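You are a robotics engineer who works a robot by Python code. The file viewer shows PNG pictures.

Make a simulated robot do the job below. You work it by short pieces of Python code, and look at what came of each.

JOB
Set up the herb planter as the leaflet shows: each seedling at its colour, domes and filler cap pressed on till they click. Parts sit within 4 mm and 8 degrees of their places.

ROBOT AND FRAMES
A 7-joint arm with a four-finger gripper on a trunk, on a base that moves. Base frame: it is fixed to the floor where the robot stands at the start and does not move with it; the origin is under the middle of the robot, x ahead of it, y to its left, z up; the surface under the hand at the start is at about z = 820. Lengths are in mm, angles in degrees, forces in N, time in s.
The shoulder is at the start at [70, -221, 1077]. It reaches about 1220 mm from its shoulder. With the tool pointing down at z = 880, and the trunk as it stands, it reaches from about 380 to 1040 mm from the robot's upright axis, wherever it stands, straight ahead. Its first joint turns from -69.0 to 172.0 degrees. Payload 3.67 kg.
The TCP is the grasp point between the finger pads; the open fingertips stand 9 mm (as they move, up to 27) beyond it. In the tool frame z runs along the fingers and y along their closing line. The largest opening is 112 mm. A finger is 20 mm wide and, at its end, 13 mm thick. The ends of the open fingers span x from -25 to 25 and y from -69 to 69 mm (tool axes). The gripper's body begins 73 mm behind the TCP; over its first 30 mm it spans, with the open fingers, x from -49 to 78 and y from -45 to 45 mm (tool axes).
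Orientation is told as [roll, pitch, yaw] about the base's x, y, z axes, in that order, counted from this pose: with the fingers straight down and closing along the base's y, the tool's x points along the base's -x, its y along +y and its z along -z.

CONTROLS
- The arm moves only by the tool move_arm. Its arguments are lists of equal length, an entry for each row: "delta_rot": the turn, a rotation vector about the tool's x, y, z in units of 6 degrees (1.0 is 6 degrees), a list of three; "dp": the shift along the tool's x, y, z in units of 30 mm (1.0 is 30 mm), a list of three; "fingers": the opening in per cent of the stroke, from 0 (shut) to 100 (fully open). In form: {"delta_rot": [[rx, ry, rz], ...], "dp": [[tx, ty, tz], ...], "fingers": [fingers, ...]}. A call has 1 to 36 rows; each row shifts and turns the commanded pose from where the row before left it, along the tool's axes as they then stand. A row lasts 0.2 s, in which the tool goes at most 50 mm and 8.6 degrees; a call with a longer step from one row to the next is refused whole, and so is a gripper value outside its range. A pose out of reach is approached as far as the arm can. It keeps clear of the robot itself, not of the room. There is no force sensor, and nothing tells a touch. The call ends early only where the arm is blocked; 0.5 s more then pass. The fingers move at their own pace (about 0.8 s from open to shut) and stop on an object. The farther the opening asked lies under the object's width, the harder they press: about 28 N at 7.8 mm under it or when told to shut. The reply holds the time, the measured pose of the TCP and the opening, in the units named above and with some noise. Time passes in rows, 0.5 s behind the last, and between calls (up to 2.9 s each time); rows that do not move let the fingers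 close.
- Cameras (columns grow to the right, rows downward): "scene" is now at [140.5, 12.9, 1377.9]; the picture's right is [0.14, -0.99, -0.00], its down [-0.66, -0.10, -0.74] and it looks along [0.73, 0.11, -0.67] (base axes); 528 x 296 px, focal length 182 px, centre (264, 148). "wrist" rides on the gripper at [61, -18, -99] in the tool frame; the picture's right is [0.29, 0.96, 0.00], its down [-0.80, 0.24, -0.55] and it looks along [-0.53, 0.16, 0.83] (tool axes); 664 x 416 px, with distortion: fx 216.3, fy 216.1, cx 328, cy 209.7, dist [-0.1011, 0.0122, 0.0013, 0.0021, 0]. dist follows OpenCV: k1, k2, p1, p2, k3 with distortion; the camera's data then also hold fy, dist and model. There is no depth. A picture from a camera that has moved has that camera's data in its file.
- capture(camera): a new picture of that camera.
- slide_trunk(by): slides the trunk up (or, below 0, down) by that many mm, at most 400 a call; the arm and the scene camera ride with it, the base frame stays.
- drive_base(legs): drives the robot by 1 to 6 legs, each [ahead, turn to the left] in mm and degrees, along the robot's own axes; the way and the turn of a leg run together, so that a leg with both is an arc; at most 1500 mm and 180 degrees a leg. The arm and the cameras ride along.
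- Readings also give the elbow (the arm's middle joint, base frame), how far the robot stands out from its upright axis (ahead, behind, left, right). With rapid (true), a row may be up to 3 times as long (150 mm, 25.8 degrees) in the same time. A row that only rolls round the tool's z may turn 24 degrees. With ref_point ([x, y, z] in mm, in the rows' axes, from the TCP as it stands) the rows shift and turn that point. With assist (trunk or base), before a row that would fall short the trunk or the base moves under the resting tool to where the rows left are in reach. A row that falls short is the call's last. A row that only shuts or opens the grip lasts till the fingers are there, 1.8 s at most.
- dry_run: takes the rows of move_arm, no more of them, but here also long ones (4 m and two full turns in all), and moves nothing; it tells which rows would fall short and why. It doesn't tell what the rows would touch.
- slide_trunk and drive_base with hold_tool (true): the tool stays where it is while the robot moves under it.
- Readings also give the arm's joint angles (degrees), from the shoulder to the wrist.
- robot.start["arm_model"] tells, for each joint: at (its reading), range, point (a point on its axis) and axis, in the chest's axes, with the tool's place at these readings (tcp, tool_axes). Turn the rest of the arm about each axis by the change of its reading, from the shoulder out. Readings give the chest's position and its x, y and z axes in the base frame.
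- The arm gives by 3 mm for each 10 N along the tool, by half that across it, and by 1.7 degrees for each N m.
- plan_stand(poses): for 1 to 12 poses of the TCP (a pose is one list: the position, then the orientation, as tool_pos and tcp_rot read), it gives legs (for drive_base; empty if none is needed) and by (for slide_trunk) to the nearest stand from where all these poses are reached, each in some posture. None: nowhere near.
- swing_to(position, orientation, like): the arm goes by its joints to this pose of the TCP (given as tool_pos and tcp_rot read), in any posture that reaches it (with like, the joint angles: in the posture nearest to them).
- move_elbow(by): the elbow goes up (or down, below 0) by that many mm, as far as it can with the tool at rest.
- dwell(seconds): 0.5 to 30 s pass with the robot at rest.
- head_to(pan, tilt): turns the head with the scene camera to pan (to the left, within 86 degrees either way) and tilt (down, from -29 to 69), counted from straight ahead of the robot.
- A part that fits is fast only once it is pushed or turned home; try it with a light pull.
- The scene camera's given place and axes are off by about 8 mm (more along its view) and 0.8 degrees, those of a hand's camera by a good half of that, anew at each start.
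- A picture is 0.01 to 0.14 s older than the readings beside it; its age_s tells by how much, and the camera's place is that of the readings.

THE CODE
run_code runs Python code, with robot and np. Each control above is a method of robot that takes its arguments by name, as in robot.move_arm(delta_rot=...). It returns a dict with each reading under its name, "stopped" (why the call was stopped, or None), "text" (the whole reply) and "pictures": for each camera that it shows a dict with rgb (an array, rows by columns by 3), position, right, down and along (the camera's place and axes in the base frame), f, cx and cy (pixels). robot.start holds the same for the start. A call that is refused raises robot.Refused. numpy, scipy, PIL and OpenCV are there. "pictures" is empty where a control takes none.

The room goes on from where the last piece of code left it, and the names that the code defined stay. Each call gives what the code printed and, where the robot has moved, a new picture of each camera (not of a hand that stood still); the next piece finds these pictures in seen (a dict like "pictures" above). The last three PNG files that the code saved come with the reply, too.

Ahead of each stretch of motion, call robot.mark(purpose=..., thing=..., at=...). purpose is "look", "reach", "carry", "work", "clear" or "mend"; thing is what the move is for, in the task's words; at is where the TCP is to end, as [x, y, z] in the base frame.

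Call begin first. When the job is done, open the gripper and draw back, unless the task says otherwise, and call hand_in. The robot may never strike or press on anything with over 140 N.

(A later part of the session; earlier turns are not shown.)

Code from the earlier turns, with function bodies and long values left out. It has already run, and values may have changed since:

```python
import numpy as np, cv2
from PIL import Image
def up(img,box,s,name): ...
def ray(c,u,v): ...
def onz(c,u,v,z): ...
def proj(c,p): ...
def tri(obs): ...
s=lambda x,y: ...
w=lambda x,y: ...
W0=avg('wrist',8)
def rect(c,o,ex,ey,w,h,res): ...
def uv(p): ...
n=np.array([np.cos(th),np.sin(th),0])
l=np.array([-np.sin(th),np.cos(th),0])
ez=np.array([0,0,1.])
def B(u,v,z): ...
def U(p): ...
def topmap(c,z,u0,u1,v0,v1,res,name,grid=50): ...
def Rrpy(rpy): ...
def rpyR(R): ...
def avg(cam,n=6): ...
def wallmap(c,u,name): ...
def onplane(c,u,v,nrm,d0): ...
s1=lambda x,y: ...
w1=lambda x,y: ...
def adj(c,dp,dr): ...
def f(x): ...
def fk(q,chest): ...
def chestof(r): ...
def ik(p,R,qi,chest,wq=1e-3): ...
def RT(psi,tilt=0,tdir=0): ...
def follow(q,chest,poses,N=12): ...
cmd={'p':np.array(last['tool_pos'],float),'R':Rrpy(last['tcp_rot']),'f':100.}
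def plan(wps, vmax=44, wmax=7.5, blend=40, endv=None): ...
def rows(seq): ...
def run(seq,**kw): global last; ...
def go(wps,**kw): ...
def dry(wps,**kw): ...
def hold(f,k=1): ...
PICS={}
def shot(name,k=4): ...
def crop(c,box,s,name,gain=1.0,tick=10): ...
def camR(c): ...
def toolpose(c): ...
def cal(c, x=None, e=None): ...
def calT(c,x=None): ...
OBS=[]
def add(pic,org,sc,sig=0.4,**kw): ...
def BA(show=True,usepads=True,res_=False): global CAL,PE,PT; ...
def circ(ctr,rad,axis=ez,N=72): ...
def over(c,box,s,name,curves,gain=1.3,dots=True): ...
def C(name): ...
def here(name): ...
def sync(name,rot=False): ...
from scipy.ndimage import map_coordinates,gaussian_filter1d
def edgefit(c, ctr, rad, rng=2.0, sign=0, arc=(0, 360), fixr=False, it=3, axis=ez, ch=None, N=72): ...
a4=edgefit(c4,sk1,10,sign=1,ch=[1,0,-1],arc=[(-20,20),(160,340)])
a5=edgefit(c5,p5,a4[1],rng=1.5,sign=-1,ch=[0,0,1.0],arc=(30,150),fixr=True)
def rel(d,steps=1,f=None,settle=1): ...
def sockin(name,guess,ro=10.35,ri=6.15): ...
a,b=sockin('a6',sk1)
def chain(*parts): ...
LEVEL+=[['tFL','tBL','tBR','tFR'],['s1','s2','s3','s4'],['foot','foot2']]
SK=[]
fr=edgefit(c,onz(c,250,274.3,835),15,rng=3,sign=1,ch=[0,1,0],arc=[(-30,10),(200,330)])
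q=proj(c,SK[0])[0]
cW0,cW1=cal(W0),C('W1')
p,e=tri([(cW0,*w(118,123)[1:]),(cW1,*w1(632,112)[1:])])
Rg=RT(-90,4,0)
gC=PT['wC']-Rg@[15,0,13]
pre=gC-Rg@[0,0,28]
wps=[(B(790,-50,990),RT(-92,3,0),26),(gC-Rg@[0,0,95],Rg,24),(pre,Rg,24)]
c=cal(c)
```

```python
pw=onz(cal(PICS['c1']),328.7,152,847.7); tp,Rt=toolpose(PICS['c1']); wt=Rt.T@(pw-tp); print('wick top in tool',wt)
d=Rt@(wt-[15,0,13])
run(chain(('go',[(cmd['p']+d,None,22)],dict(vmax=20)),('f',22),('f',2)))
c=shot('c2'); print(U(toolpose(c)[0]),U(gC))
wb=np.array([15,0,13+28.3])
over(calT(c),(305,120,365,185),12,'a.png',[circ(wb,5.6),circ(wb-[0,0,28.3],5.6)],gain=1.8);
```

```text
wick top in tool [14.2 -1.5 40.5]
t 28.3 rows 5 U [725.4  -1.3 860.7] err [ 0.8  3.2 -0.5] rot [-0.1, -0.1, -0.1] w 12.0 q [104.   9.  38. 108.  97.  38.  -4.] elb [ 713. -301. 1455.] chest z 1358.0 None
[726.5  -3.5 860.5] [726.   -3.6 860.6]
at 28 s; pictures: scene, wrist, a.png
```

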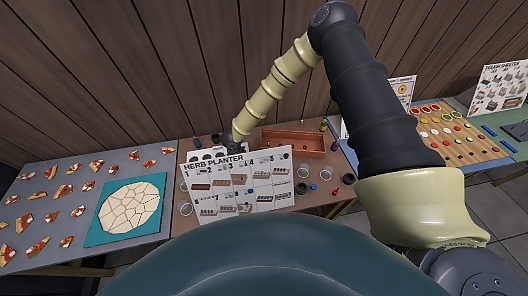

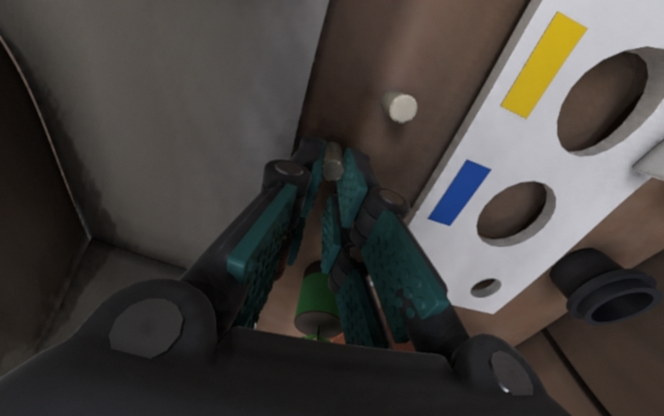

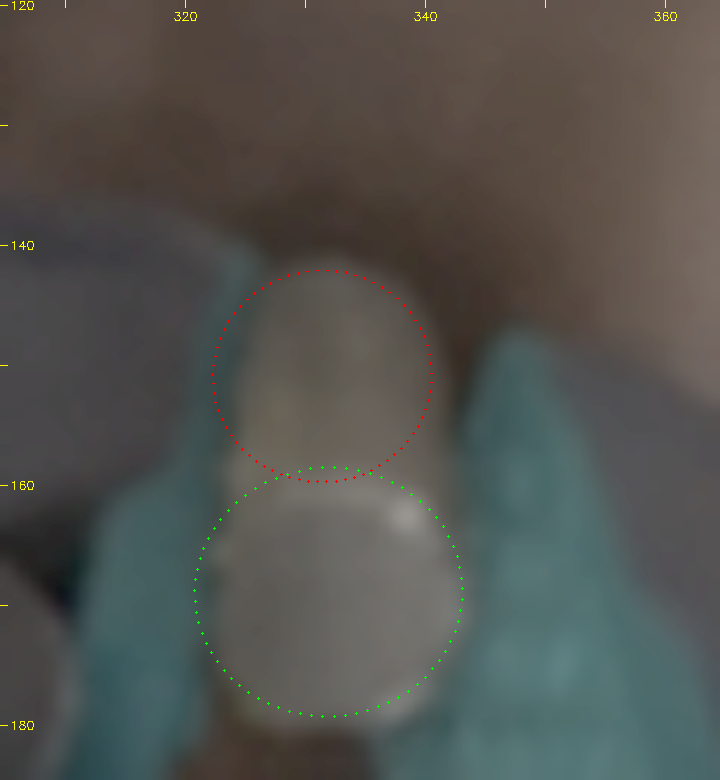

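```python
SKU=[B(867,-185.7,832),B(845.6,-250.5,832),B(824.3,-315.3,832),B(803.2,-380.1,832)]
Rp=RT(-100); wb=np.array([15.3,0.2,41.3])
sync('c2')
tgt=SKU[1]+5*ez-Rp@wb
robot.mark(purpose="carry",thing="second wick",at=(tgt-13*ez).tolist())
p0=cmd['p'].copy()
run(chain(('go',[(p0+B(12,0,110),None,None),(B(815,-130,985),RT(-96,1,0),None),(tgt+ez*95,Rp,None),(tgt,Rp,None)]),('f',2)))
c=shot('c3'); print(U(toolpose(c)[0]),U(tgt))
def sockview(name,guess):
    c=PICS[name];a,b=sockin(name,guess)
    x=over(cal(c),(305,120,365,185),12,None,[circ(a,10.35),circ(b,6.15)],gain=1.8)
    y=over(calT(c),(305,120,365,185),12,None,[circ(wb,5.6),circ(wb-[0,0,28.3],5.6)],gain=1.8)
    Image.fromarray(np.hstack([x,y])).save('a.png')
sockview('c3',SKU[1])
```

```text
sync [ 1.3  2.1 -0.7] [-0.06, -0.07, -0.1]
t 31.6 rows 14 U [ 842.9 -265.5  879. ] err [0.1 0.  0.7] rot [0.06, -0.21, 0.3] w 12.0 q [108.  32.  31. 102.  99.  40. -24.] elb [ 636. -506. 1463.] chest z 1358.0 None
[ 844.1 -266.6  879.7] [ 842.7 -265.5  878.3]
socket in tool [16.6 -0.9 47.7] [17.  -0.3 47.8] U [ 846.2 -249.9  832. ]
at 32 s; pictures: scene, wrist, a.png
```

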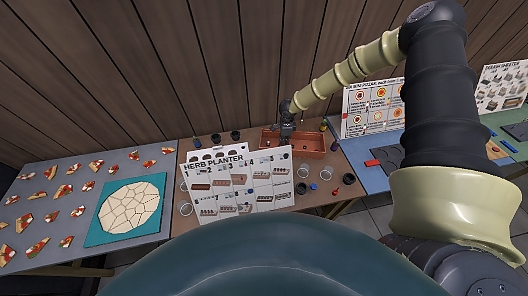

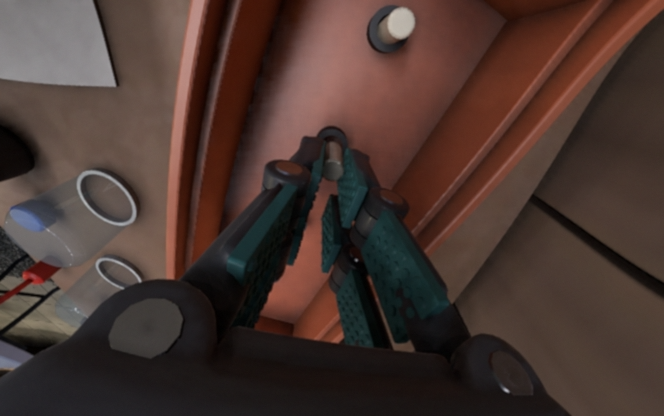

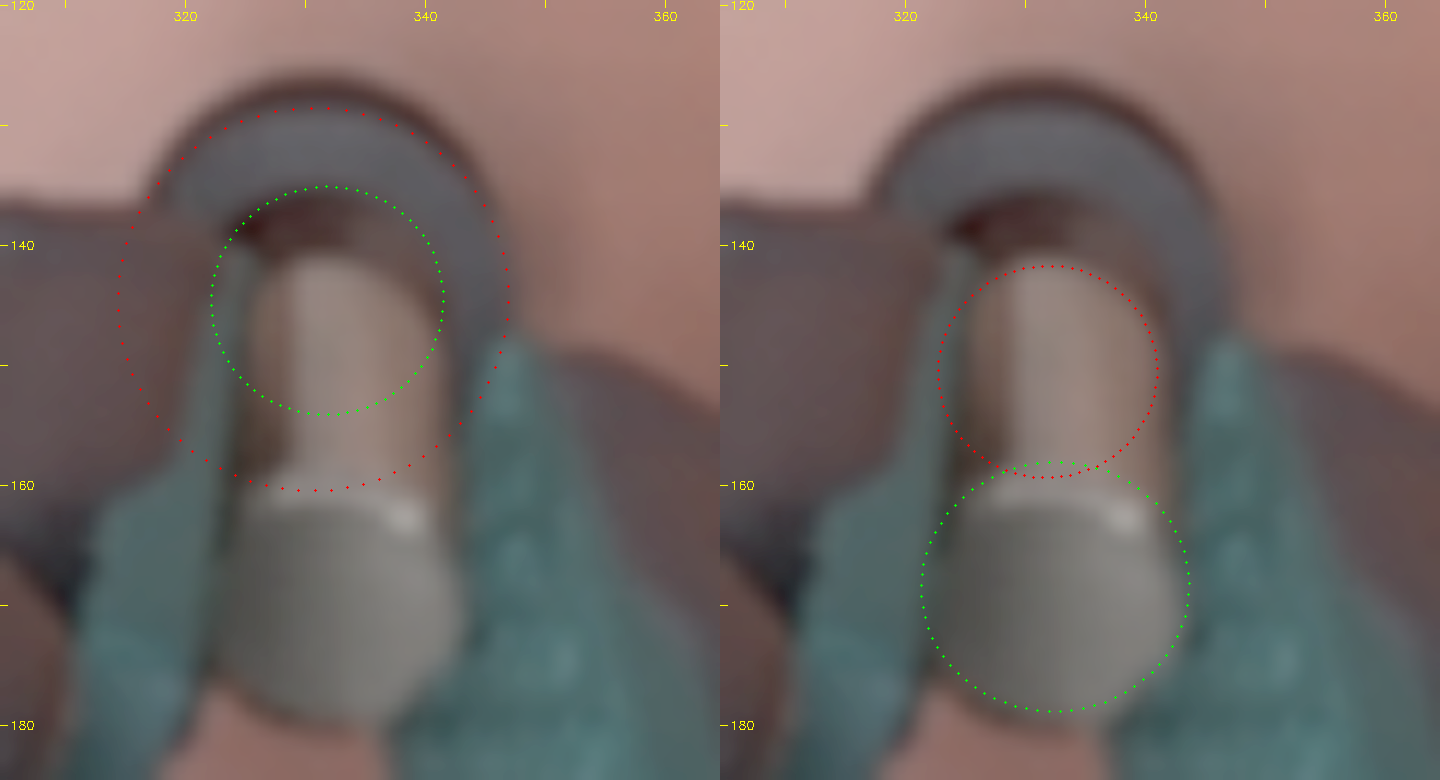

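```python
def insert(d,zs):
    p0=cmd['p']+cmd['R']@np.array([d[0],d[1],0.])
    return [(p0-ez*z,cmd['R'],cmd['f']) for z in zs]
robot.mark(purpose="work",thing="second wick into its socket",at=(cmd['p']-15*ez).tolist())
run(insert((0.2,-1.0),(1.5,3.5,6,9,12,15.5)))
c=shot('c4'); print(U(toolpose(c)[0]))
over(calT(c),(305,120,365,185),12,'a.png',[circ(wb,5.6),circ(wb-[0,0,28.3],5.6)],gain=1.8);
```

```text
t 33.1 rows 6 U [ 843.4 -262.6  865.8] err [1.6 2.5 3. ] rot [0.66, -0.32, 0.3] w 12.0 q [107.  32.  31. 101.  99.  38. -23.] elb [ 644. -499. 1458.] chest z 1355.3 None
[ 843.9 -263.4  864.3]
at 33 s; pictures: scene, wrist, a.png
```

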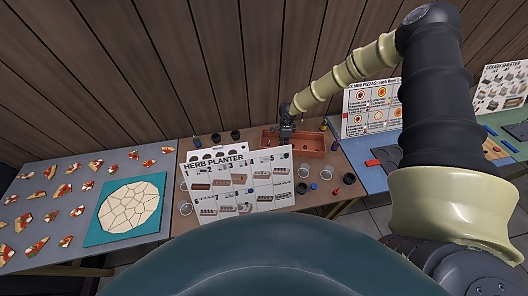

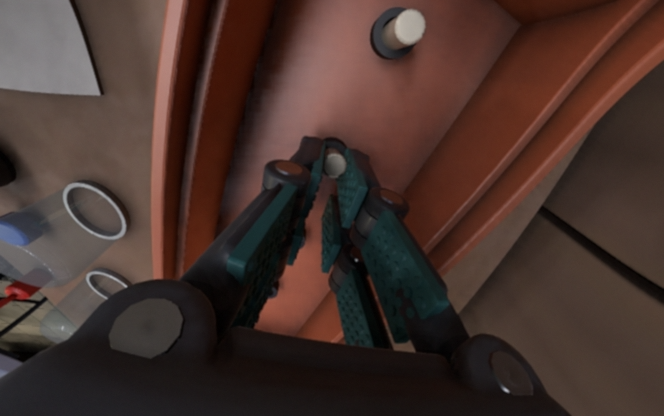

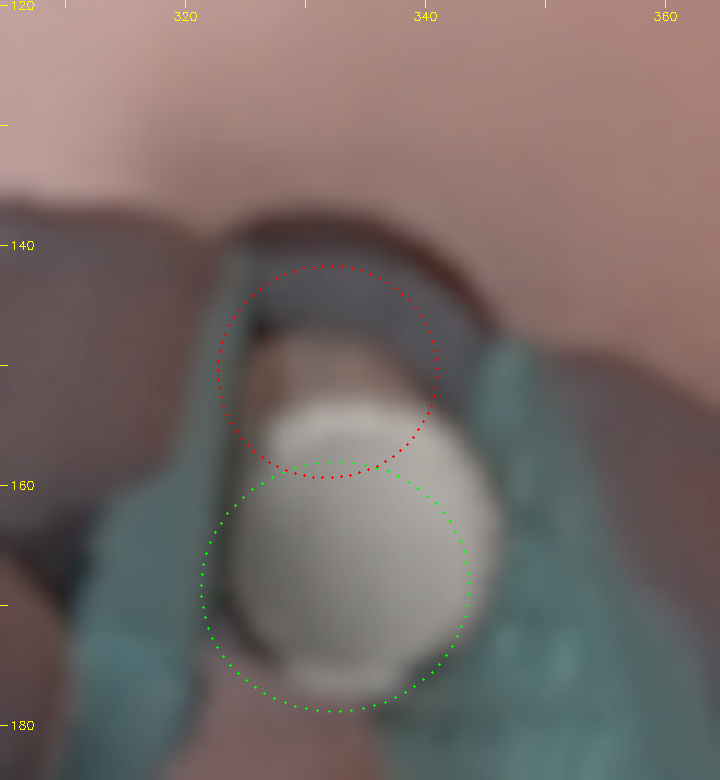

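```python
c=shot('c4',8); ct=calT(c)
for z in (0,3,6,9,13):
    p=onplane(ct,334.3,165,[0,0,1],z)
    n_,l_=n,l
    e=edgefit(ct,p,5.8,rng=1.5,sign=-1,axis=[0,0,1.]); print(z,e)
print('before')
ct3=calT(PICS['c3'])
p=onplane(ct3,332.6,170,[0,0,1],13); print(edgefit(ct3,p,5.8,rng=1.2,sign=0,axis=[0,0,1.]))
a,b=sockin('c4',onz(cal(c),331.5,157,832))
Image.fromarray(np.hstack([crop(PICS[k],(312,128,356,186),12,None,1.6) for k in('c3','c4','a8')])).save('a.png')
print('wick B top size',edgefit(cal(PICS['c1']),PT['wB'],6,rng=1.5,sign=-1),edgefit(cal(PICS['c2']),PT['wB'],6,rng=1.5,sign=-1))
```

```text
0 (array([22.5, -1.4,  0. ]), np.float64(5.030701402032666), 0.1534911267112451)
3 (array([21.4, -1. ,  3. ]), np.float64(5.196432611160505), 0.15319878199919154)
6 (array([20.3, -0.6,  6. ]), np.float64(5.367115195733559), 0.15940890443504036)
9 (array([19.1, -0.1,  9. ]), np.float64(5.540635166513227), 0.17617750616595568)
13 (array([17.6,  0.4, 13. ]), np.float64(5.7748880020115285), 0.17967655911462946)
before
(array([14.1,  0. , 13. ]), np.float64(5.668453586827589), 0.17127155464414223)
socket in tool [13.5  0.5 32.5] [14.7 -0.3 32.5] U [ 846.9 -249.7  832. ]
wick B top size (array([699.6, 261.2, 847.6]), np.float64(5.890907533535313), 0.06614348062699736) (array([700.9, 260.9, 847.6]), np.float64(5.918860104986187), 0.07412991091042664)
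at 33 s; pictures: a.png
```

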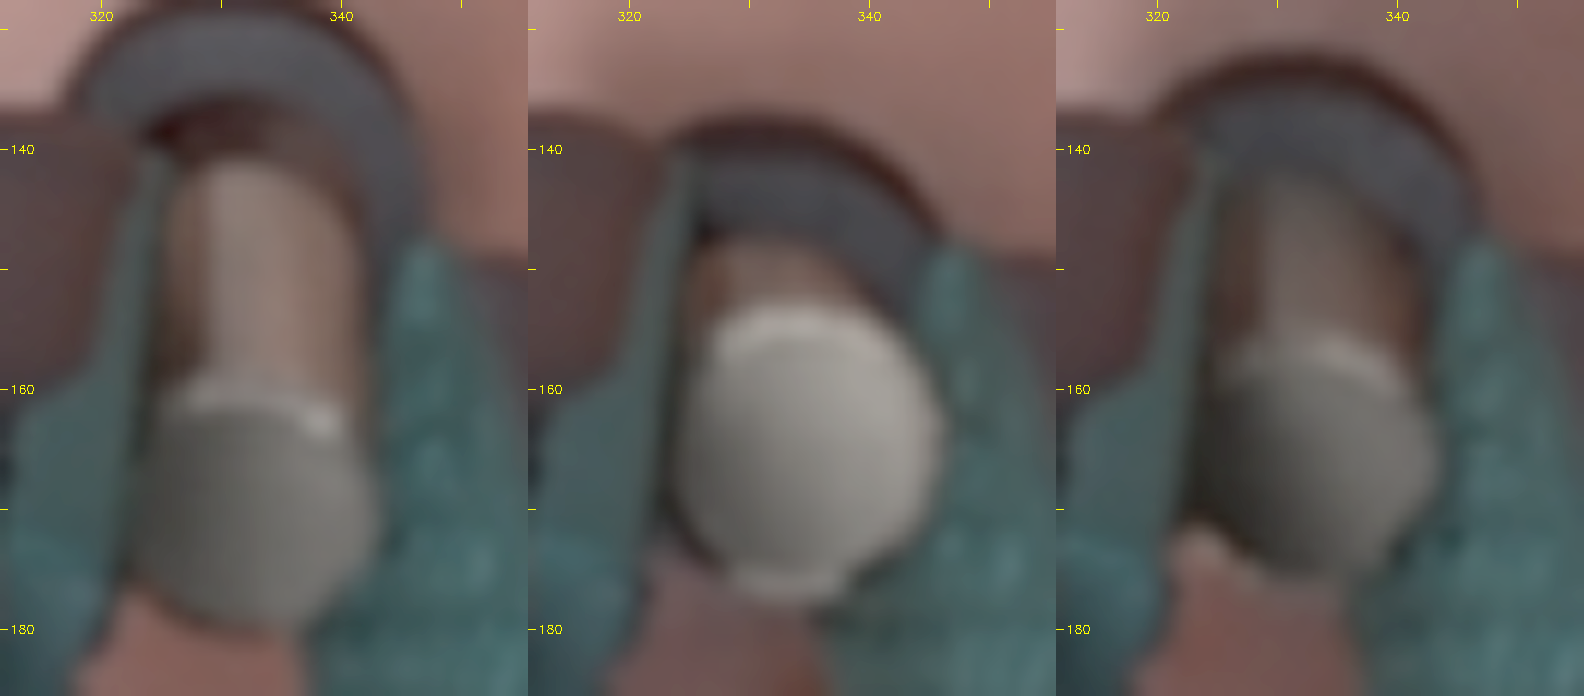

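```python
robot.mark(purpose="mend",thing="second wick upright in its socket",at=(cmd['p']+cmd['R']@[-2.7,0,0.5]).tolist())
run(rel(cmd['R']@[-2.7,0,0.5],steps=2,settle=0))
c=shot('c5',6); ct=calT(c); print(U(toolpose(c)[0]))
print(edgefit(ct,onplane(ct,333.3,167,[0,0,1],13),5.8,rng=1.5,sign=-1,axis=[0,0,1.]))
a,b=sockin('c5',onz(cal(c),331.5,154,832))
Image.fromarray(np.hstack([crop(PICS[k],(312,128,356,186),12,None,1.6) for k in('c4','c5','a8')])).save('a.png')
```

```text
t 33.8 rows 2 U [ 843.  -263.9  863.6] err [1.7 3.9 1.3] rot [0.62, -0.51, 0.3] w 12.0 q [107.  32.  30. 101.  99.  38. -24.] elb [ 640. -501. 1458.] chest z 1355.0 None
[ 842.9 -266.6  864.1]
(array([15.1,  0.9, 13. ]), np.float64(5.487108207847369), 0.1416694491799917)
socket in tool [15.6  0.1 32.3] [16.1  0.4 32.3] U [ 845.9 -250.9  832. ]
at 34 s; pictures: scene, wrist, a.png
```

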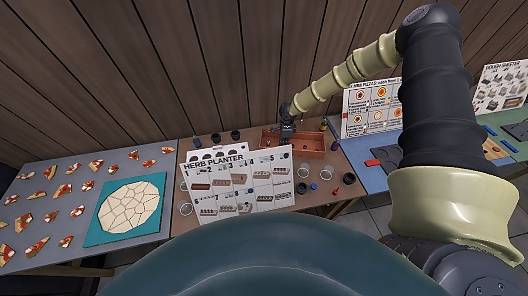

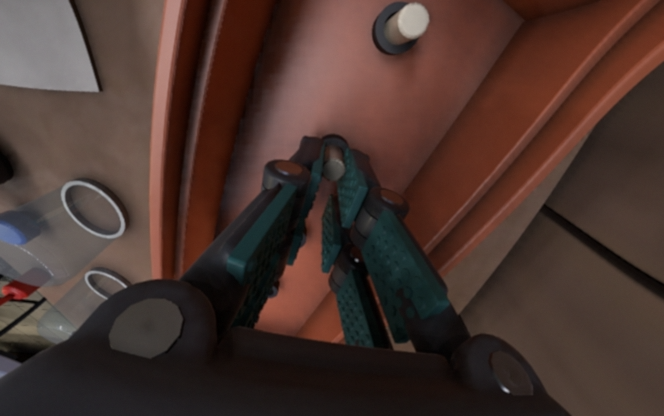

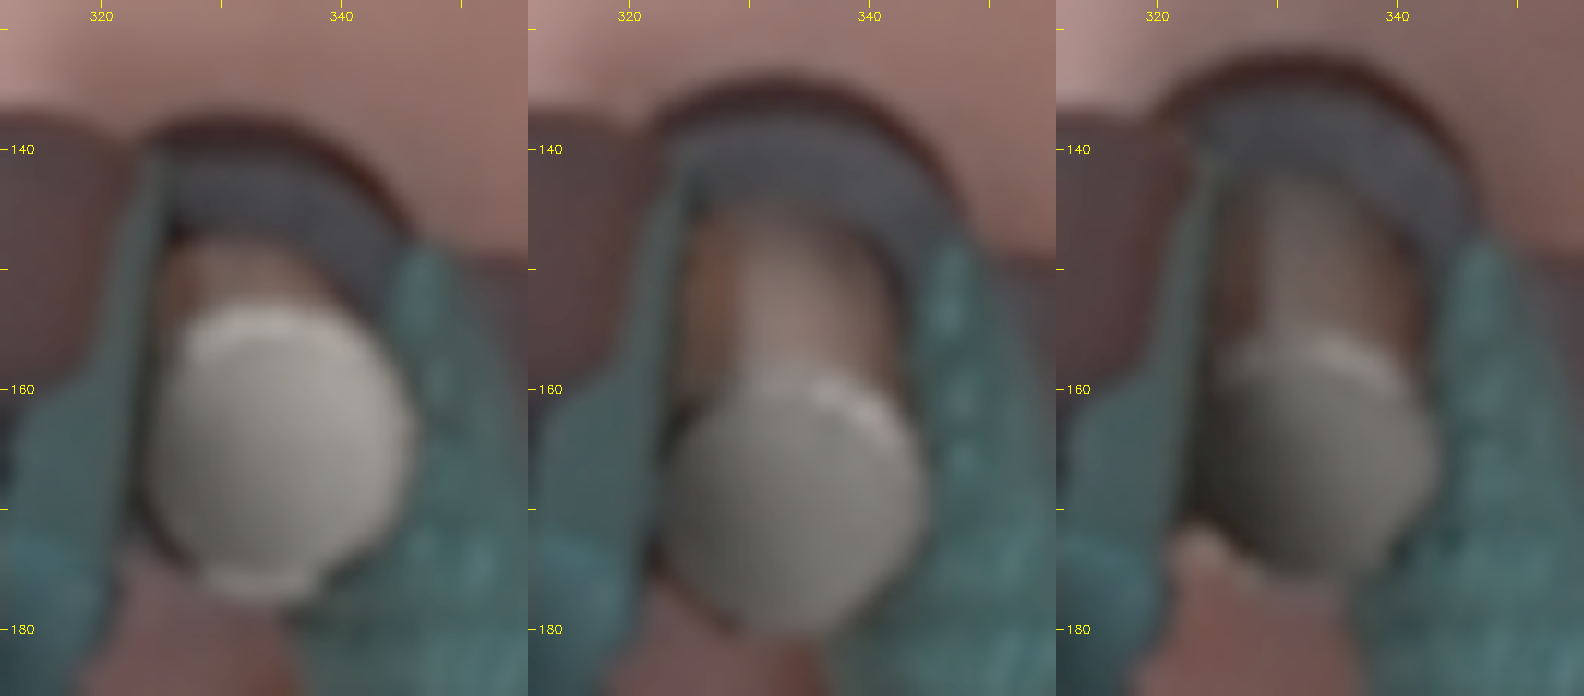

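```python
robot.mark(purpose="clear",thing="second wick",at=(cmd['p']+90*ez).tolist())
Rg=RT(-90); gB=B(745.6,48.9,847.7)-Rg@[15,0,13]
sync('c5'); p0=cmd['p'].copy()
run(chain(('f',24)))
robot.mark(purpose="reach",thing="third wick",at=gB.tolist())
run(chain(('go',[(p0+ez*105,None,None),(B(800,-90,990),RT(-94),None),(gB+B(5,0,100),Rg,None),(gB+ez*20,Rg,None),(gB,Rg,None)]),('f',22),('f',2)))
c=shot('b1'); print(U(toolpose(c)[0]),U(gB))
wb=np.array([15,0,13+28.3])
over(calT(c),(305,120,365,185),12,'a.png',[circ(wb,5.6),circ(wb-[0,0,28.3],5.6)],gain=1.8);
```

```text
sync [1.6 2.6 1.6] [0.62, -0.55, 0.27]
t 34.5 rows 1 U [ 842.3 -267.8  862.3] err [-0.7 -2.6 -1.6] rot [0.21, 0.06, 0.3] w 26.9 q [107.  32.  30. 101. 100.  38. -24.] elb [ 642. -504. 1456.] chest z 1354.9 None
t 38.3 rows 15 U [742.6  30.5 859.4] err [-3.  -3.4 -1.3] rot [-0.0, -0.1, -0.1] w 12.0 q [105.   5.  38. 106.  93.  38.   2.] elb [ 715. -265. 1461.] chest z 1357.3 None
[744.2  29.  860. ] [745.6  33.9 860.7]
at 38 s; pictures: scene, wrist, a.png
```

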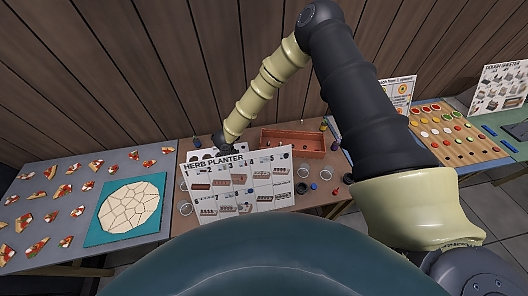

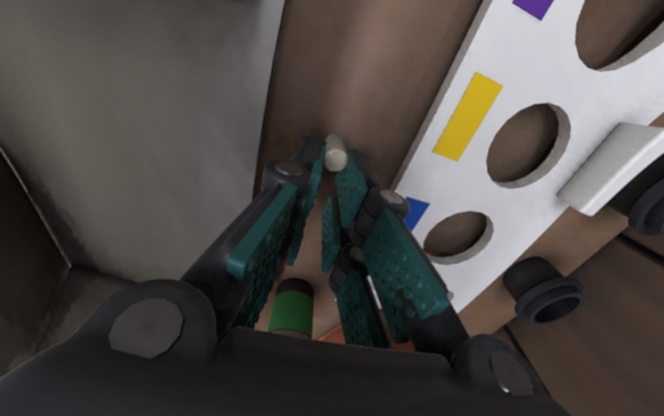

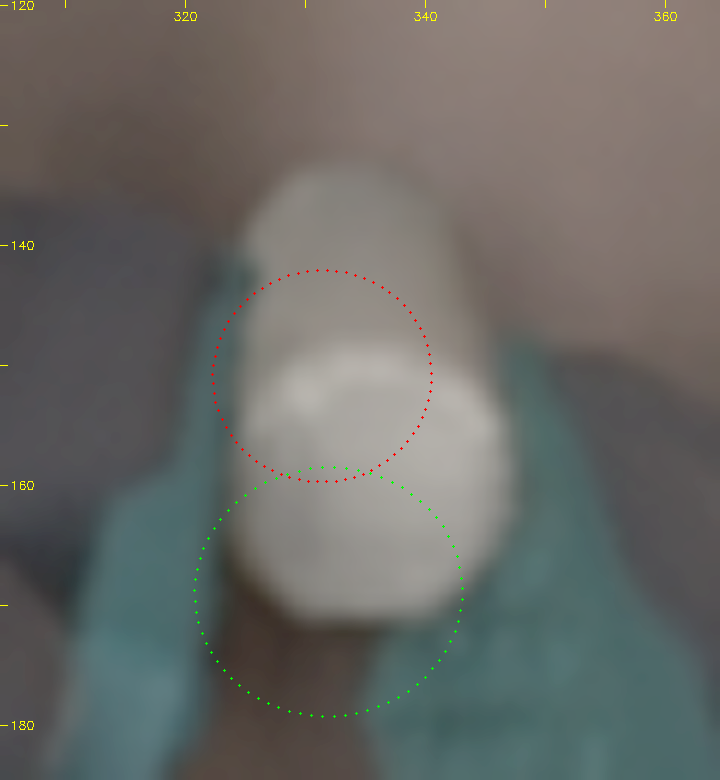

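```python
cmd['p']=cmd['p']+B(-1.75,-3.35,-1.0)
def wickin(name,ztop,px):
    ct=calT(PICS[name]); t=edgefit(ct,onplane(ct,*px,[0,0,1],ztop),5.8,rng=1.3,sign=-1,axis=[0,0,1.],fixr=True)[0]
    return t
t=wickin('b1',12.2,(335.6,160)); print(t)
wb=t+[0,0,28.3]
print(onplane(calT(PICS['b1']),333,133.3,[0,0,1],40.5)-[5.7,0,0], onplane(calT(PICS['a5']),331.5,139.7,[0,0,1],44)-[5.7,0,0])
wb=np.array([20.3,0,40.5])
tgt=SKU[2]+4*ez-Rp@wb
robot.mark(purpose="carry",thing="third wick",at=(tgt-12*ez).tolist())
p0=cmd['p'].copy()
run(chain(('go',[(p0+B(8,0,110),None,None),(B(815,-130,985),RT(-96),None),(tgt+ez*95,Rp,None),(tgt,Rp,None)]),('f',2)))
c=shot('b2'); print(U(toolpose(c)[0]),U(tgt))
sockview('b2',SKU[2])
```

```text
[20.4 -0.  12.2]
[20.1 -2.4 40.5] [15.3 -1.8 44. ]
t 42.0 rows 16 U [ 821.8 -335.6  874.4] err [ 1.  -0.3 -2.1] rot [0.02, 0.1, 0.4] w 12.0 q [110.  39.  28. 104.  98.  39. -28.] elb [ 606. -556. 1466.] chest z 1356.6 None
[ 821.5 -336.9  874.7] [ 820.8 -335.3  876.5]
socket in tool [23.1 -0.1 42.7] [23.5  0.1 42.7] U [ 825.4 -314.1  832. ]
at 42 s; pictures: scene, wrist, a.png
```

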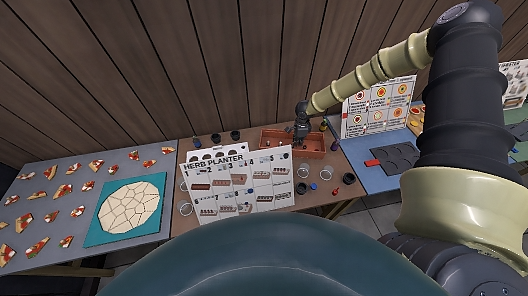

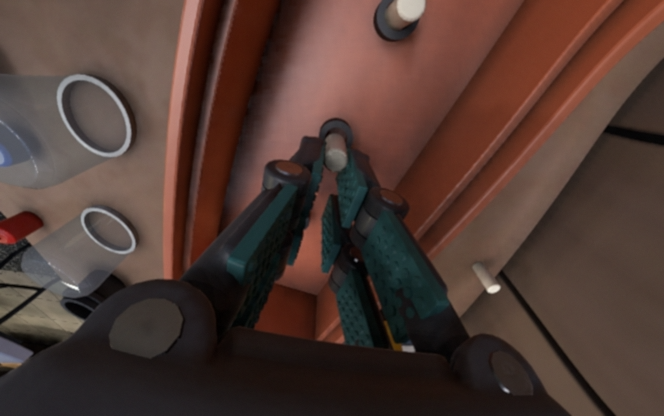

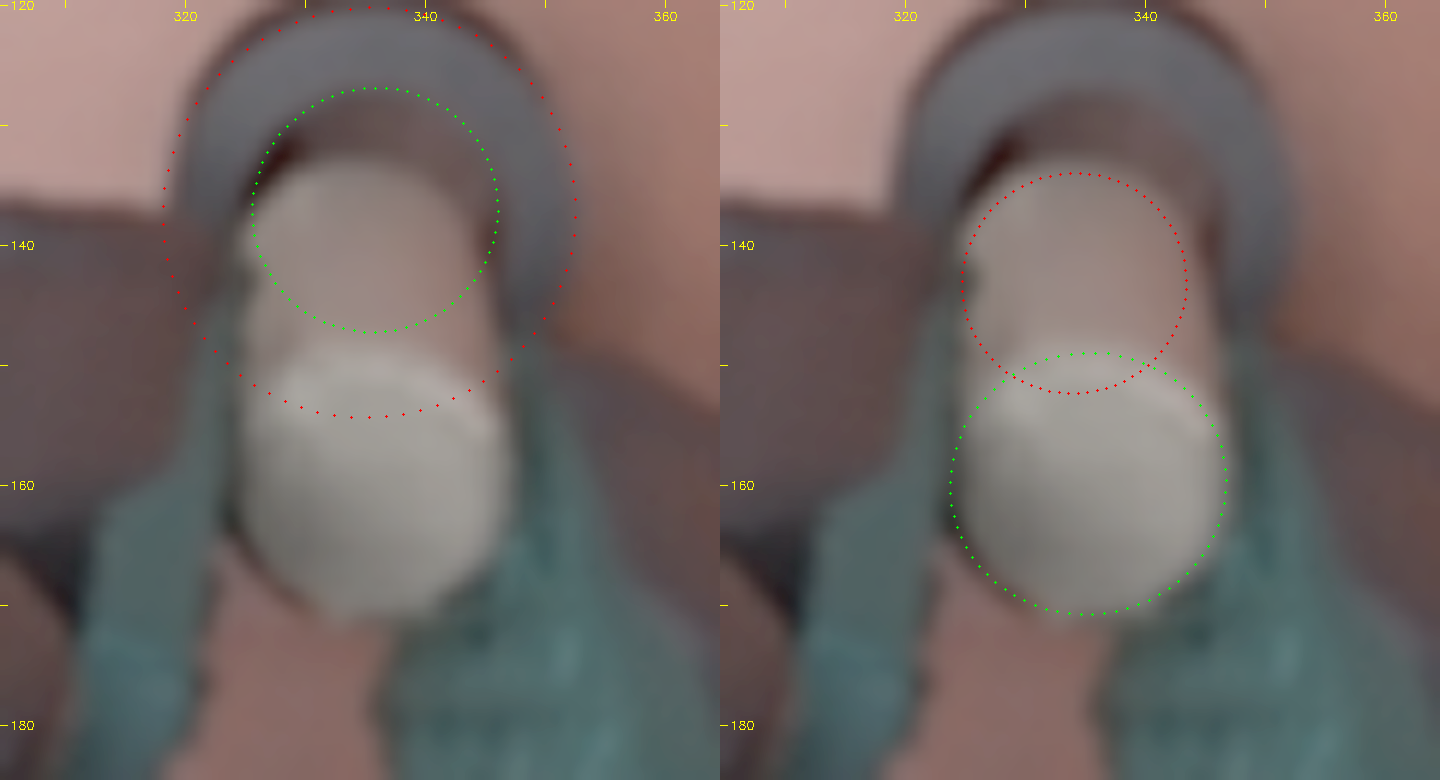

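```python
run(rel(cmd['R']@[2.5,0,0],settle=0))
c=shot('b3'); print(U(toolpose(c)[0]))
sockview('b3',SKU[2])
```

```text
t 42.4 rows 1 U [ 821.2 -333.1  874.5] err [-0.  -0.3 -2. ] rot [0.02, 0.1, 0.4] w 12.0 q [110.  38.  28. 104.  98.  39. -28.] elb [ 608. -553. 1470.] chest z 1356.6 None
[ 820.7 -335.5  875.7]
socket in tool [21.4  0.2 43.7] [21.5  0.3 43.7] U [ 824.5 -314.4  832. ]
at 42 s; pictures: scene, wrist, a.png
```

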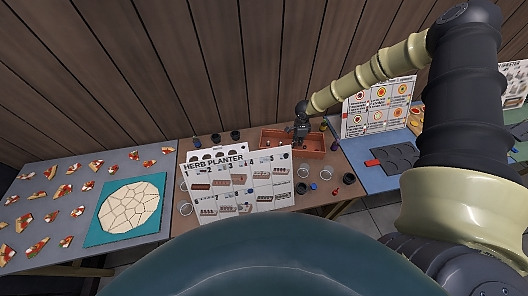

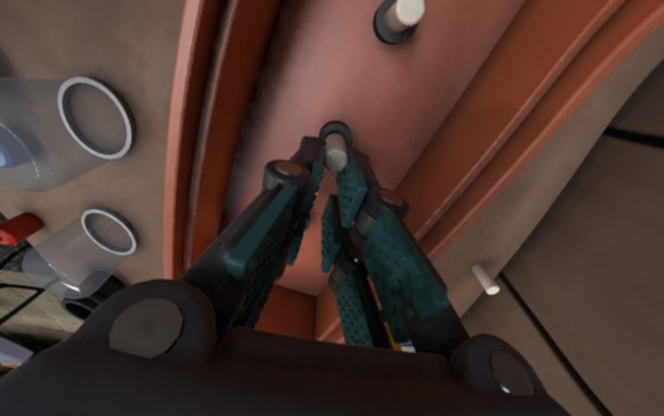

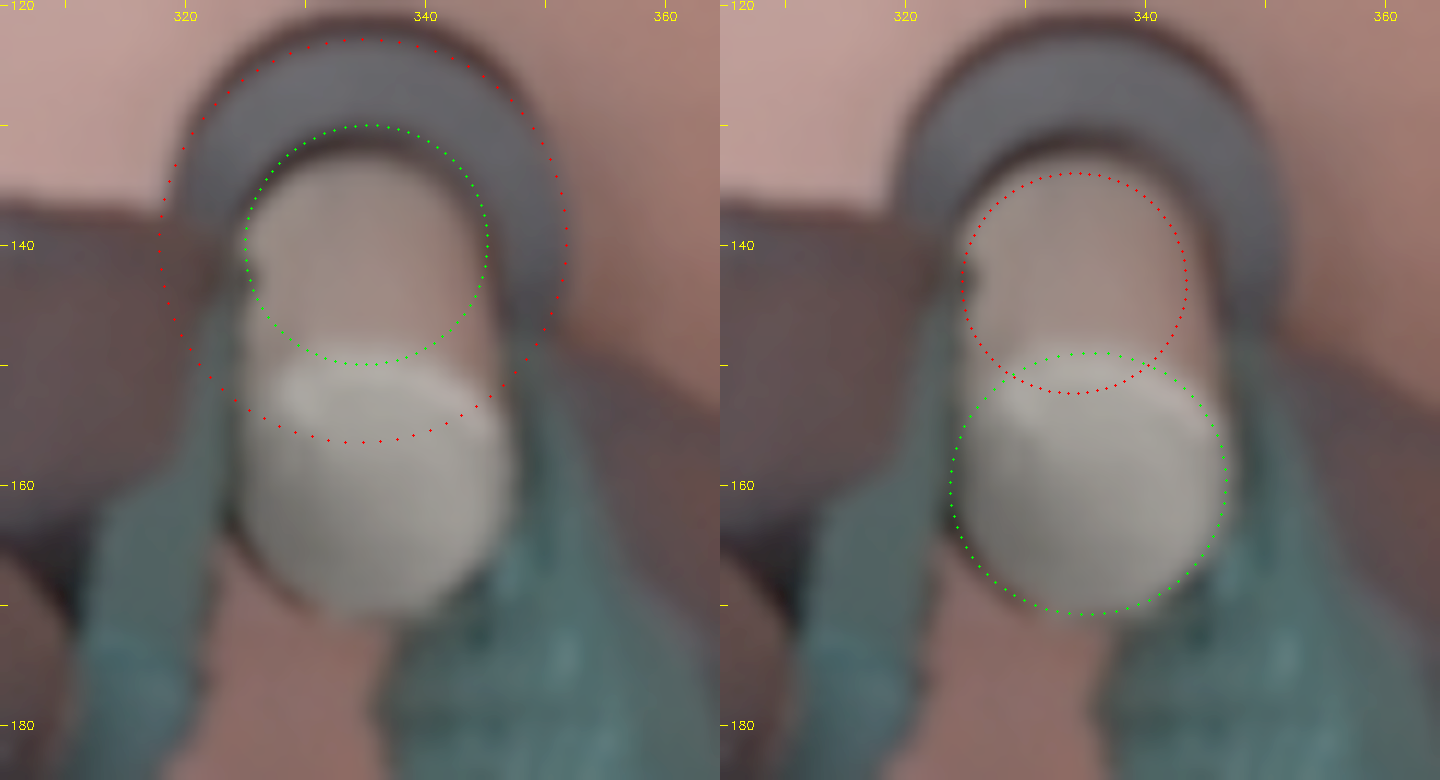

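```python
robot.mark(purpose="work",thing="third wick into its socket",at=(cmd['p']-12*ez).tolist())
run(insert((0.3,0.2),(2.5,5.5,9,12.3)))
c=shot('b4'); print(U(toolpose(c)[0]))
over(calT(c),(305,120,365,185),12,'a.png',[circ(wb,5.6),circ(wb-[0,0,28.3],5.6)],gain=1.8)
crop(PICS['b3'],(440,220,540,320),8,'b.png',1.5);crop(PICS['b4'],(440,220,540,320),8,'c.png',1.5);
```

```text
t 43.4 rows 4 U [ 823.4 -333.1  866. ] err [ 2.  -0.5  1.8] rot [0.02, 0.1, 0.3] w 12.0 q [109.  38.  28. 103.  97.  38. -28.] elb [ 613. -548. 1460.] chest z 1356.7 None
[ 822.4 -333.7  864.7]
at 43 s; pictures: scene, wrist, a.png, b.png, c.png
```

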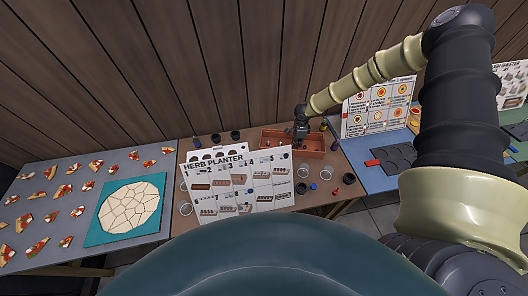

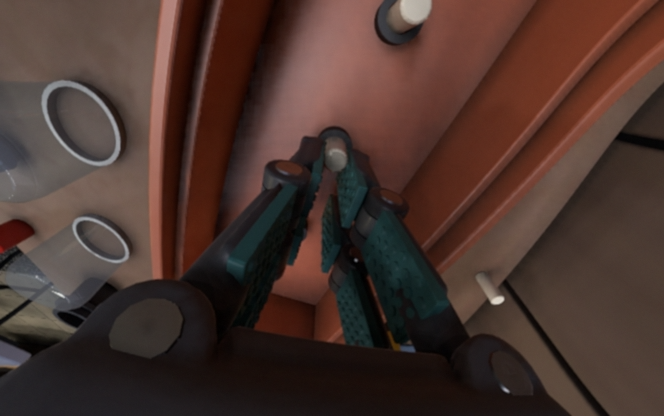

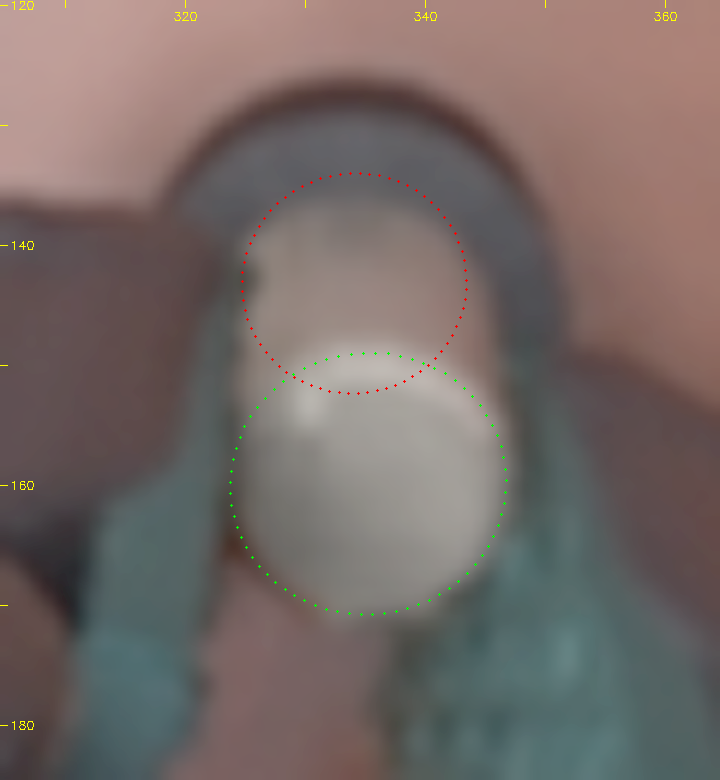

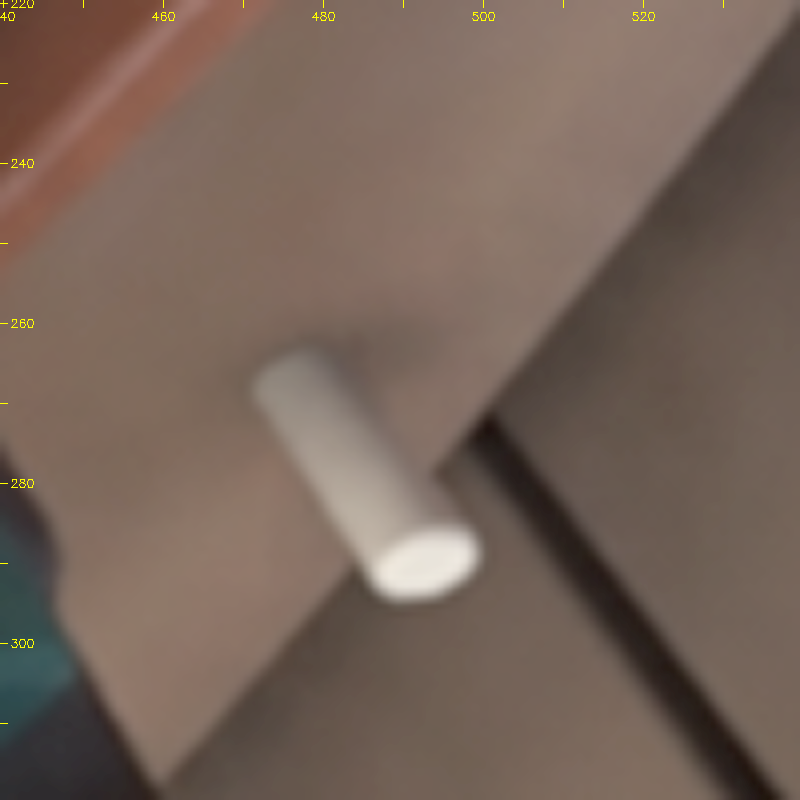

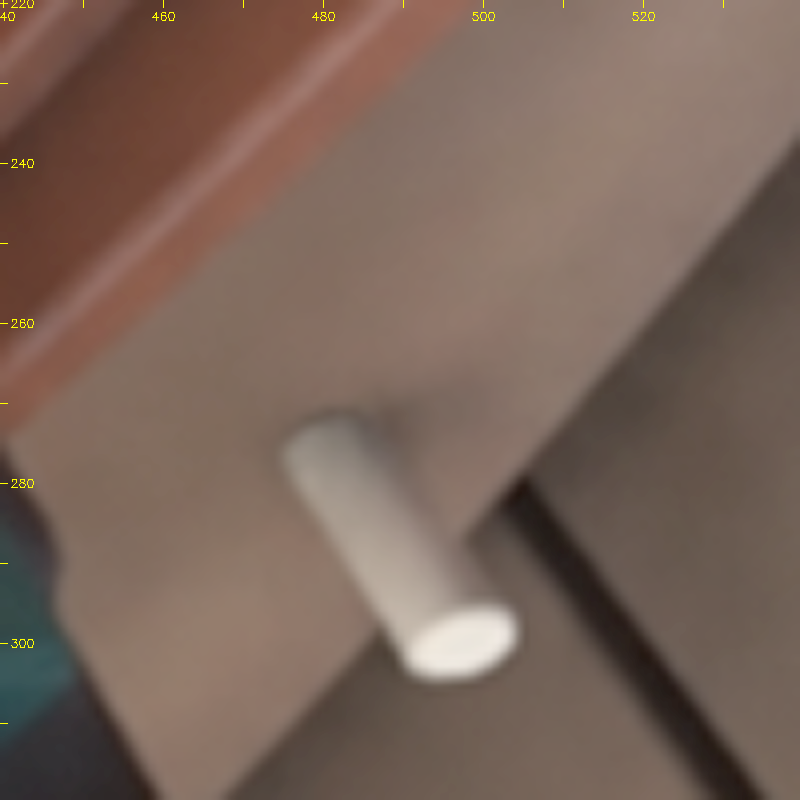

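```python
for nm,px,pb in (('b3',(492.6,290),(476.2,266.8)),('b4',(497,299.8),(480,275.3))):
    c=cal(PICS[nm]); p=onz(c,*px,847.7); print(nm,U(p))
    o,d=ray(c,*pb); t=(p-o)[:2]@d[:2]/(d[:2]@d[:2]); print(' base',U(o+t*d))
c=cal(PICS['b3'])
for z in (815,820): print('table edge',[U(onz(c,*q,z)).round(1).tolist() for q in [(500.5,270.5),(539,221),(460,317)]])
# plank line v=-438: vertical line seen from several places
def vline(c,a,b):
    o,d1=ray(c,*a);_,d2=ray(c,*b); nn=np.cross(d1,d2); nn/=np.linalg.norm(nn); return o,nn
L=[vline(c,(500.5,272.5),(532,316)),vline(cal(PICS['a9']),(446.5,203),(540,327)),vline(cal(PICS['a4']),(454,214),(540,321))]
A=np.array([x[1][:2] for x in L]);b_=np.array([x[1][:2]@x[0][:2]+x[1][2]*(x[0][2]-860) for x in L]); s_=np.linalg.lstsq(A,b_,rcond=None)[0]; print('wall line',U([*s_,860]),[x[1][2].round(3) for x in L])
crop(seen['scene'],(240,70,340,160),10,'a.png',1.6);
```

```text
b3 [ 990.7 -425.   847.7]
 base [ 990.4 -425.3  818.3]
b4 [ 990.2 -423.   847.7]
 base [ 989.8 -423.4  818.9]
table edge [[1028.0, -432.0, 815.0], [1027.7, -363.2, 815.0], [1027.1, -526.1, 815.0]]
table edge [[1020.9, -426.8, 820.0], [1020.6, -360.3, 820.0], [1020.0, -517.8, 820.0]]
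wall line [-1336.3  1418.5   860. ] [np.float64(-0.016), np.float64(-0.014), np.float64(0.014)]
at 43 s; pictures: a.png
```

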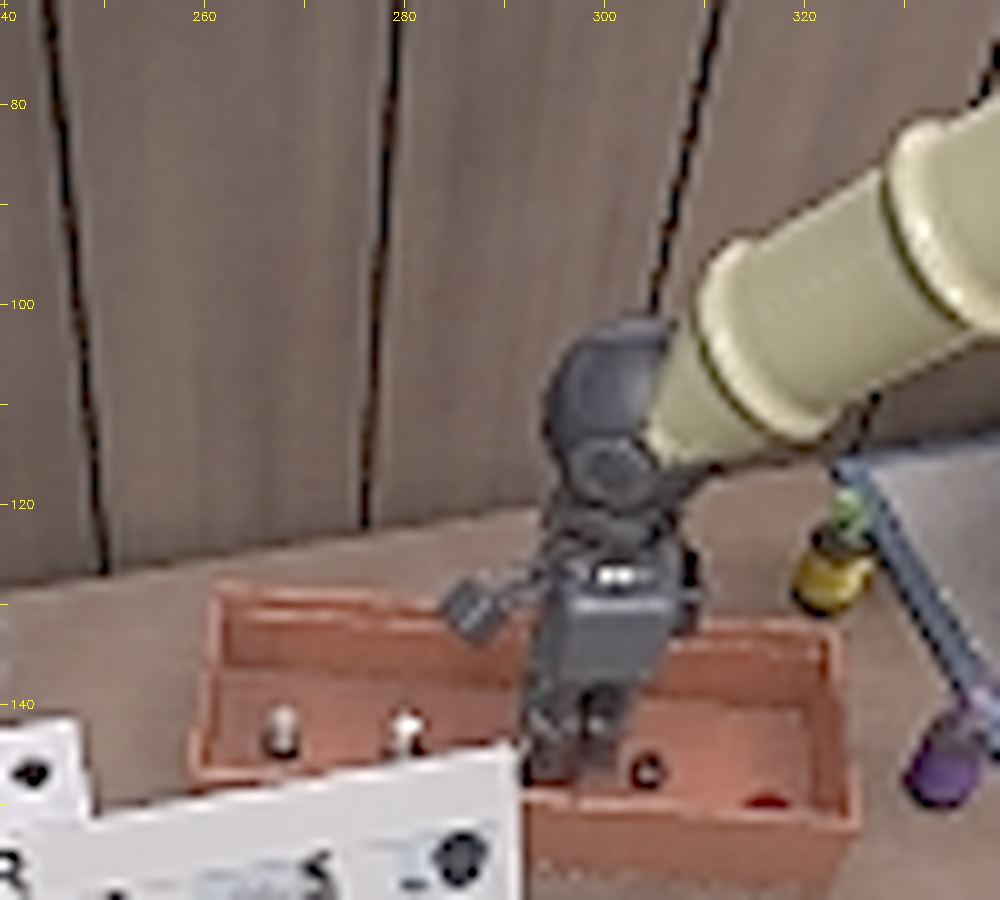

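```python
def seam(name,a,b):
    c=cal(PICS[name]); g=c['rgb'].astype(float).sum(2); pts=[]
    a=np.array(a,float);b=np.array(b,float);t=(b-a)/np.linalg.norm(b-a);nn=np.array([-t[1],t[0]])
    for s_ in np.linspace(0,1,8):
        q=a+(b-a)*s_; rr=np.linspace(-9,9,73); V=gaussian_filter1d(map_coordinates(g,[q[1]+rr*nn[1],q[0]+rr*nn[0]],order=1,mode='nearest'),4); pts.append(q+rr[V.argmin()]*nn)
    D=np.array([ray(c,*q)[1] for q in pts]); az=np.arctan2(D@l,D@n); return U(c['position']),np.median(az),az.std()
SE=[seam('a9',(452,209),(520,300)),seam('a4',(459,220),(520,295)),seam('a5',(485,252),(540,325)),seam('b3',(615,131),(655,138)),seam('c3',(542,204),(640,285))]
A=np.array([[np.sin(a),-np.cos(a)] for o,a,_ in SE]);b_=np.array([np.sin(a)*o[0]-np.cos(a)*o[1] for o,a,_ in SE]);s_=np.linalg.lstsq(A,b_,rcond=None)[0];print(s_,A@s_-b_,[round(np.degrees(x[2]),2) for x in SE])
```

```text
[1035.5 -275.2] [-1.2  0.7 -0.1 -0.6  1.2] [np.float64(0.05), np.float64(0.04), np.float64(0.04), np.float64(0.18), np.float64(0.15)]
at 43 s; pictures: none, as the robot has not moved
```

```python
run(insert((-0.3,-0.3),(1.0,)))
robot.mark(purpose="clear",thing="third wick",at=(cmd['p']+90*ez).tolist())
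run(chain(('f',24)))
Rg=RT(-90,12,180); wD=B(990.4,-424,847.7); gD=wD-Rg@[17,0,13]
robot.mark(purpose="reach",thing="fourth wick",at=gD.tolist())
p0=cmd['p'].copy(); pre=gD-Rg@[0,0,28]
wps=[(p0+ez*95,None,None),(gD-Rg@[0,0,95],Rg,None),(pre,Rg,None)]
print(dry(wps))
run(chain(('go',wps),('f',24)))
c=shot('d1'); print(U(toolpose(c)[0]),U(pre))
over(cal(c),(240,80,440,260),6,'a.png',[circ(wD,5.7,N=24)]);
```

```text
t 43.8 rows 1 U [ 823.1 -333.   865.9] err [ 2.  -0.2  2.7] rot [0.1, -0.02, 0.4] w 12.0 q [109.  38.  28. 103.  97.  38. -28.] elb [ 613. -548. 1460.] chest z 1356.7 None
t 44.4 rows 1 U [ 821.1 -333.3  862.6] err [-0.1 -0.5 -0.6] rot [0.28, -0.15, 0.2] w 27.0 q [108.  38.  28. 103.  97.  38. -27.] elb [ 610. -549. 1459.] chest z 1356.5 None
every row is in reach
t 46.8 rows 10 U [ 983.5 -438.   887.3] err [ 1.6  3.  -0.5] rot [-0.1, 0.0, -0.2] w 27.0 q [104.  41.  34.  82. 102.  36. -56.] elb [ 602. -572. 1425.] chest z 1359.6 None
[ 982.8 -439.4  887.5] [ 981.9 -441.   887.8]
at 47 s; pictures: scene, wrist, a.png
```

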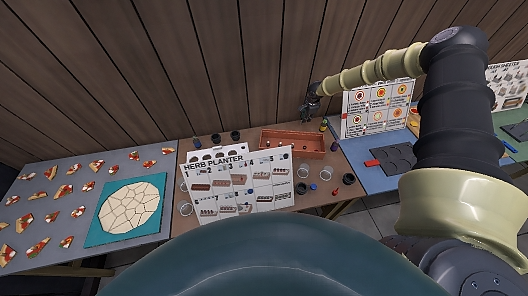

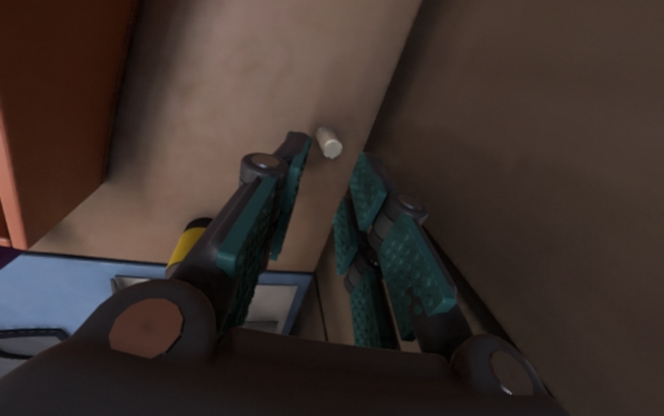

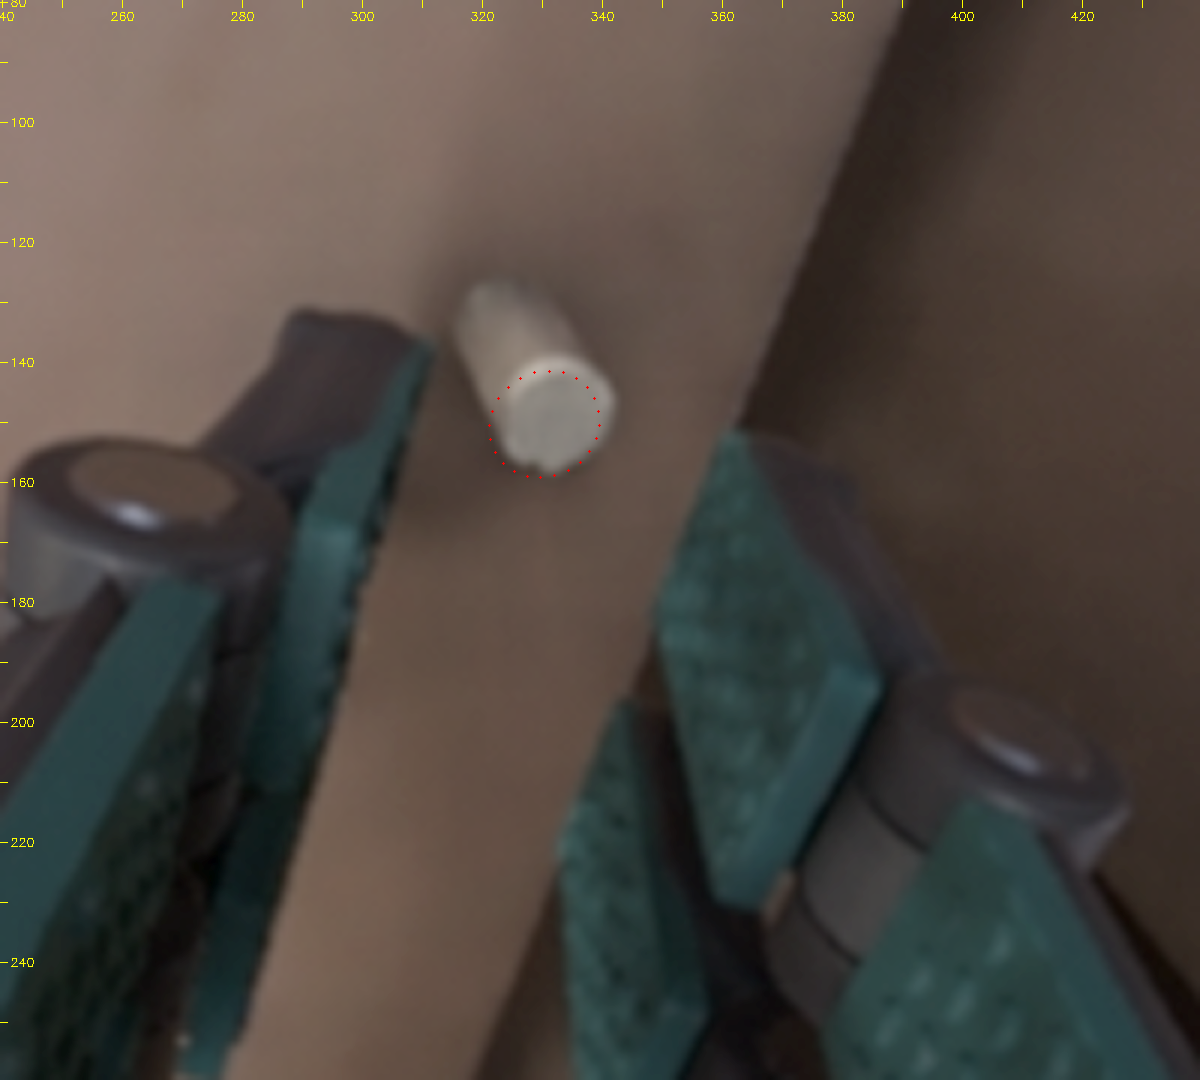

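```python
pw=onz(cal(PICS['d1']),332.8,148.5,847.7); tp,Rt=toolpose(PICS['d1']); wt=Rt.T@(pw-tp); print('wick top in tool',wt,U(pw))
d=Rt@(wt-[17,1.3,13])
run(chain(('go',[(cmd['p']+d,None,22)],dict(vmax=20)),('f',22),('f',2)))
c=shot('d2'); print(U(toolpose(c)[0]))
wb=np.array([17,0,13+28.3])
over(calT(c),(305,120,365,185),12,'a.png',[circ(wb,5.6),circ(wb-[0,0,28.3],5.6)],gain=1.8);
```

```text
wick top in tool [17.   0.3 40.7] [ 991.5 -422.5  847.7]
t 48.6 rows 5 U [ 987.3 -439.3  858.8] err [ 0.7  1.7 -1.7] rot [0.0, 0.3, -0.1] w 12.2 q [100.  40.  35.  80. 103.  35. -57.] elb [ 612. -563. 1406.] chest z 1359.6 None
[ 986.8 -441.2  859.2]
at 49 s; pictures: scene, wrist, a.png
```

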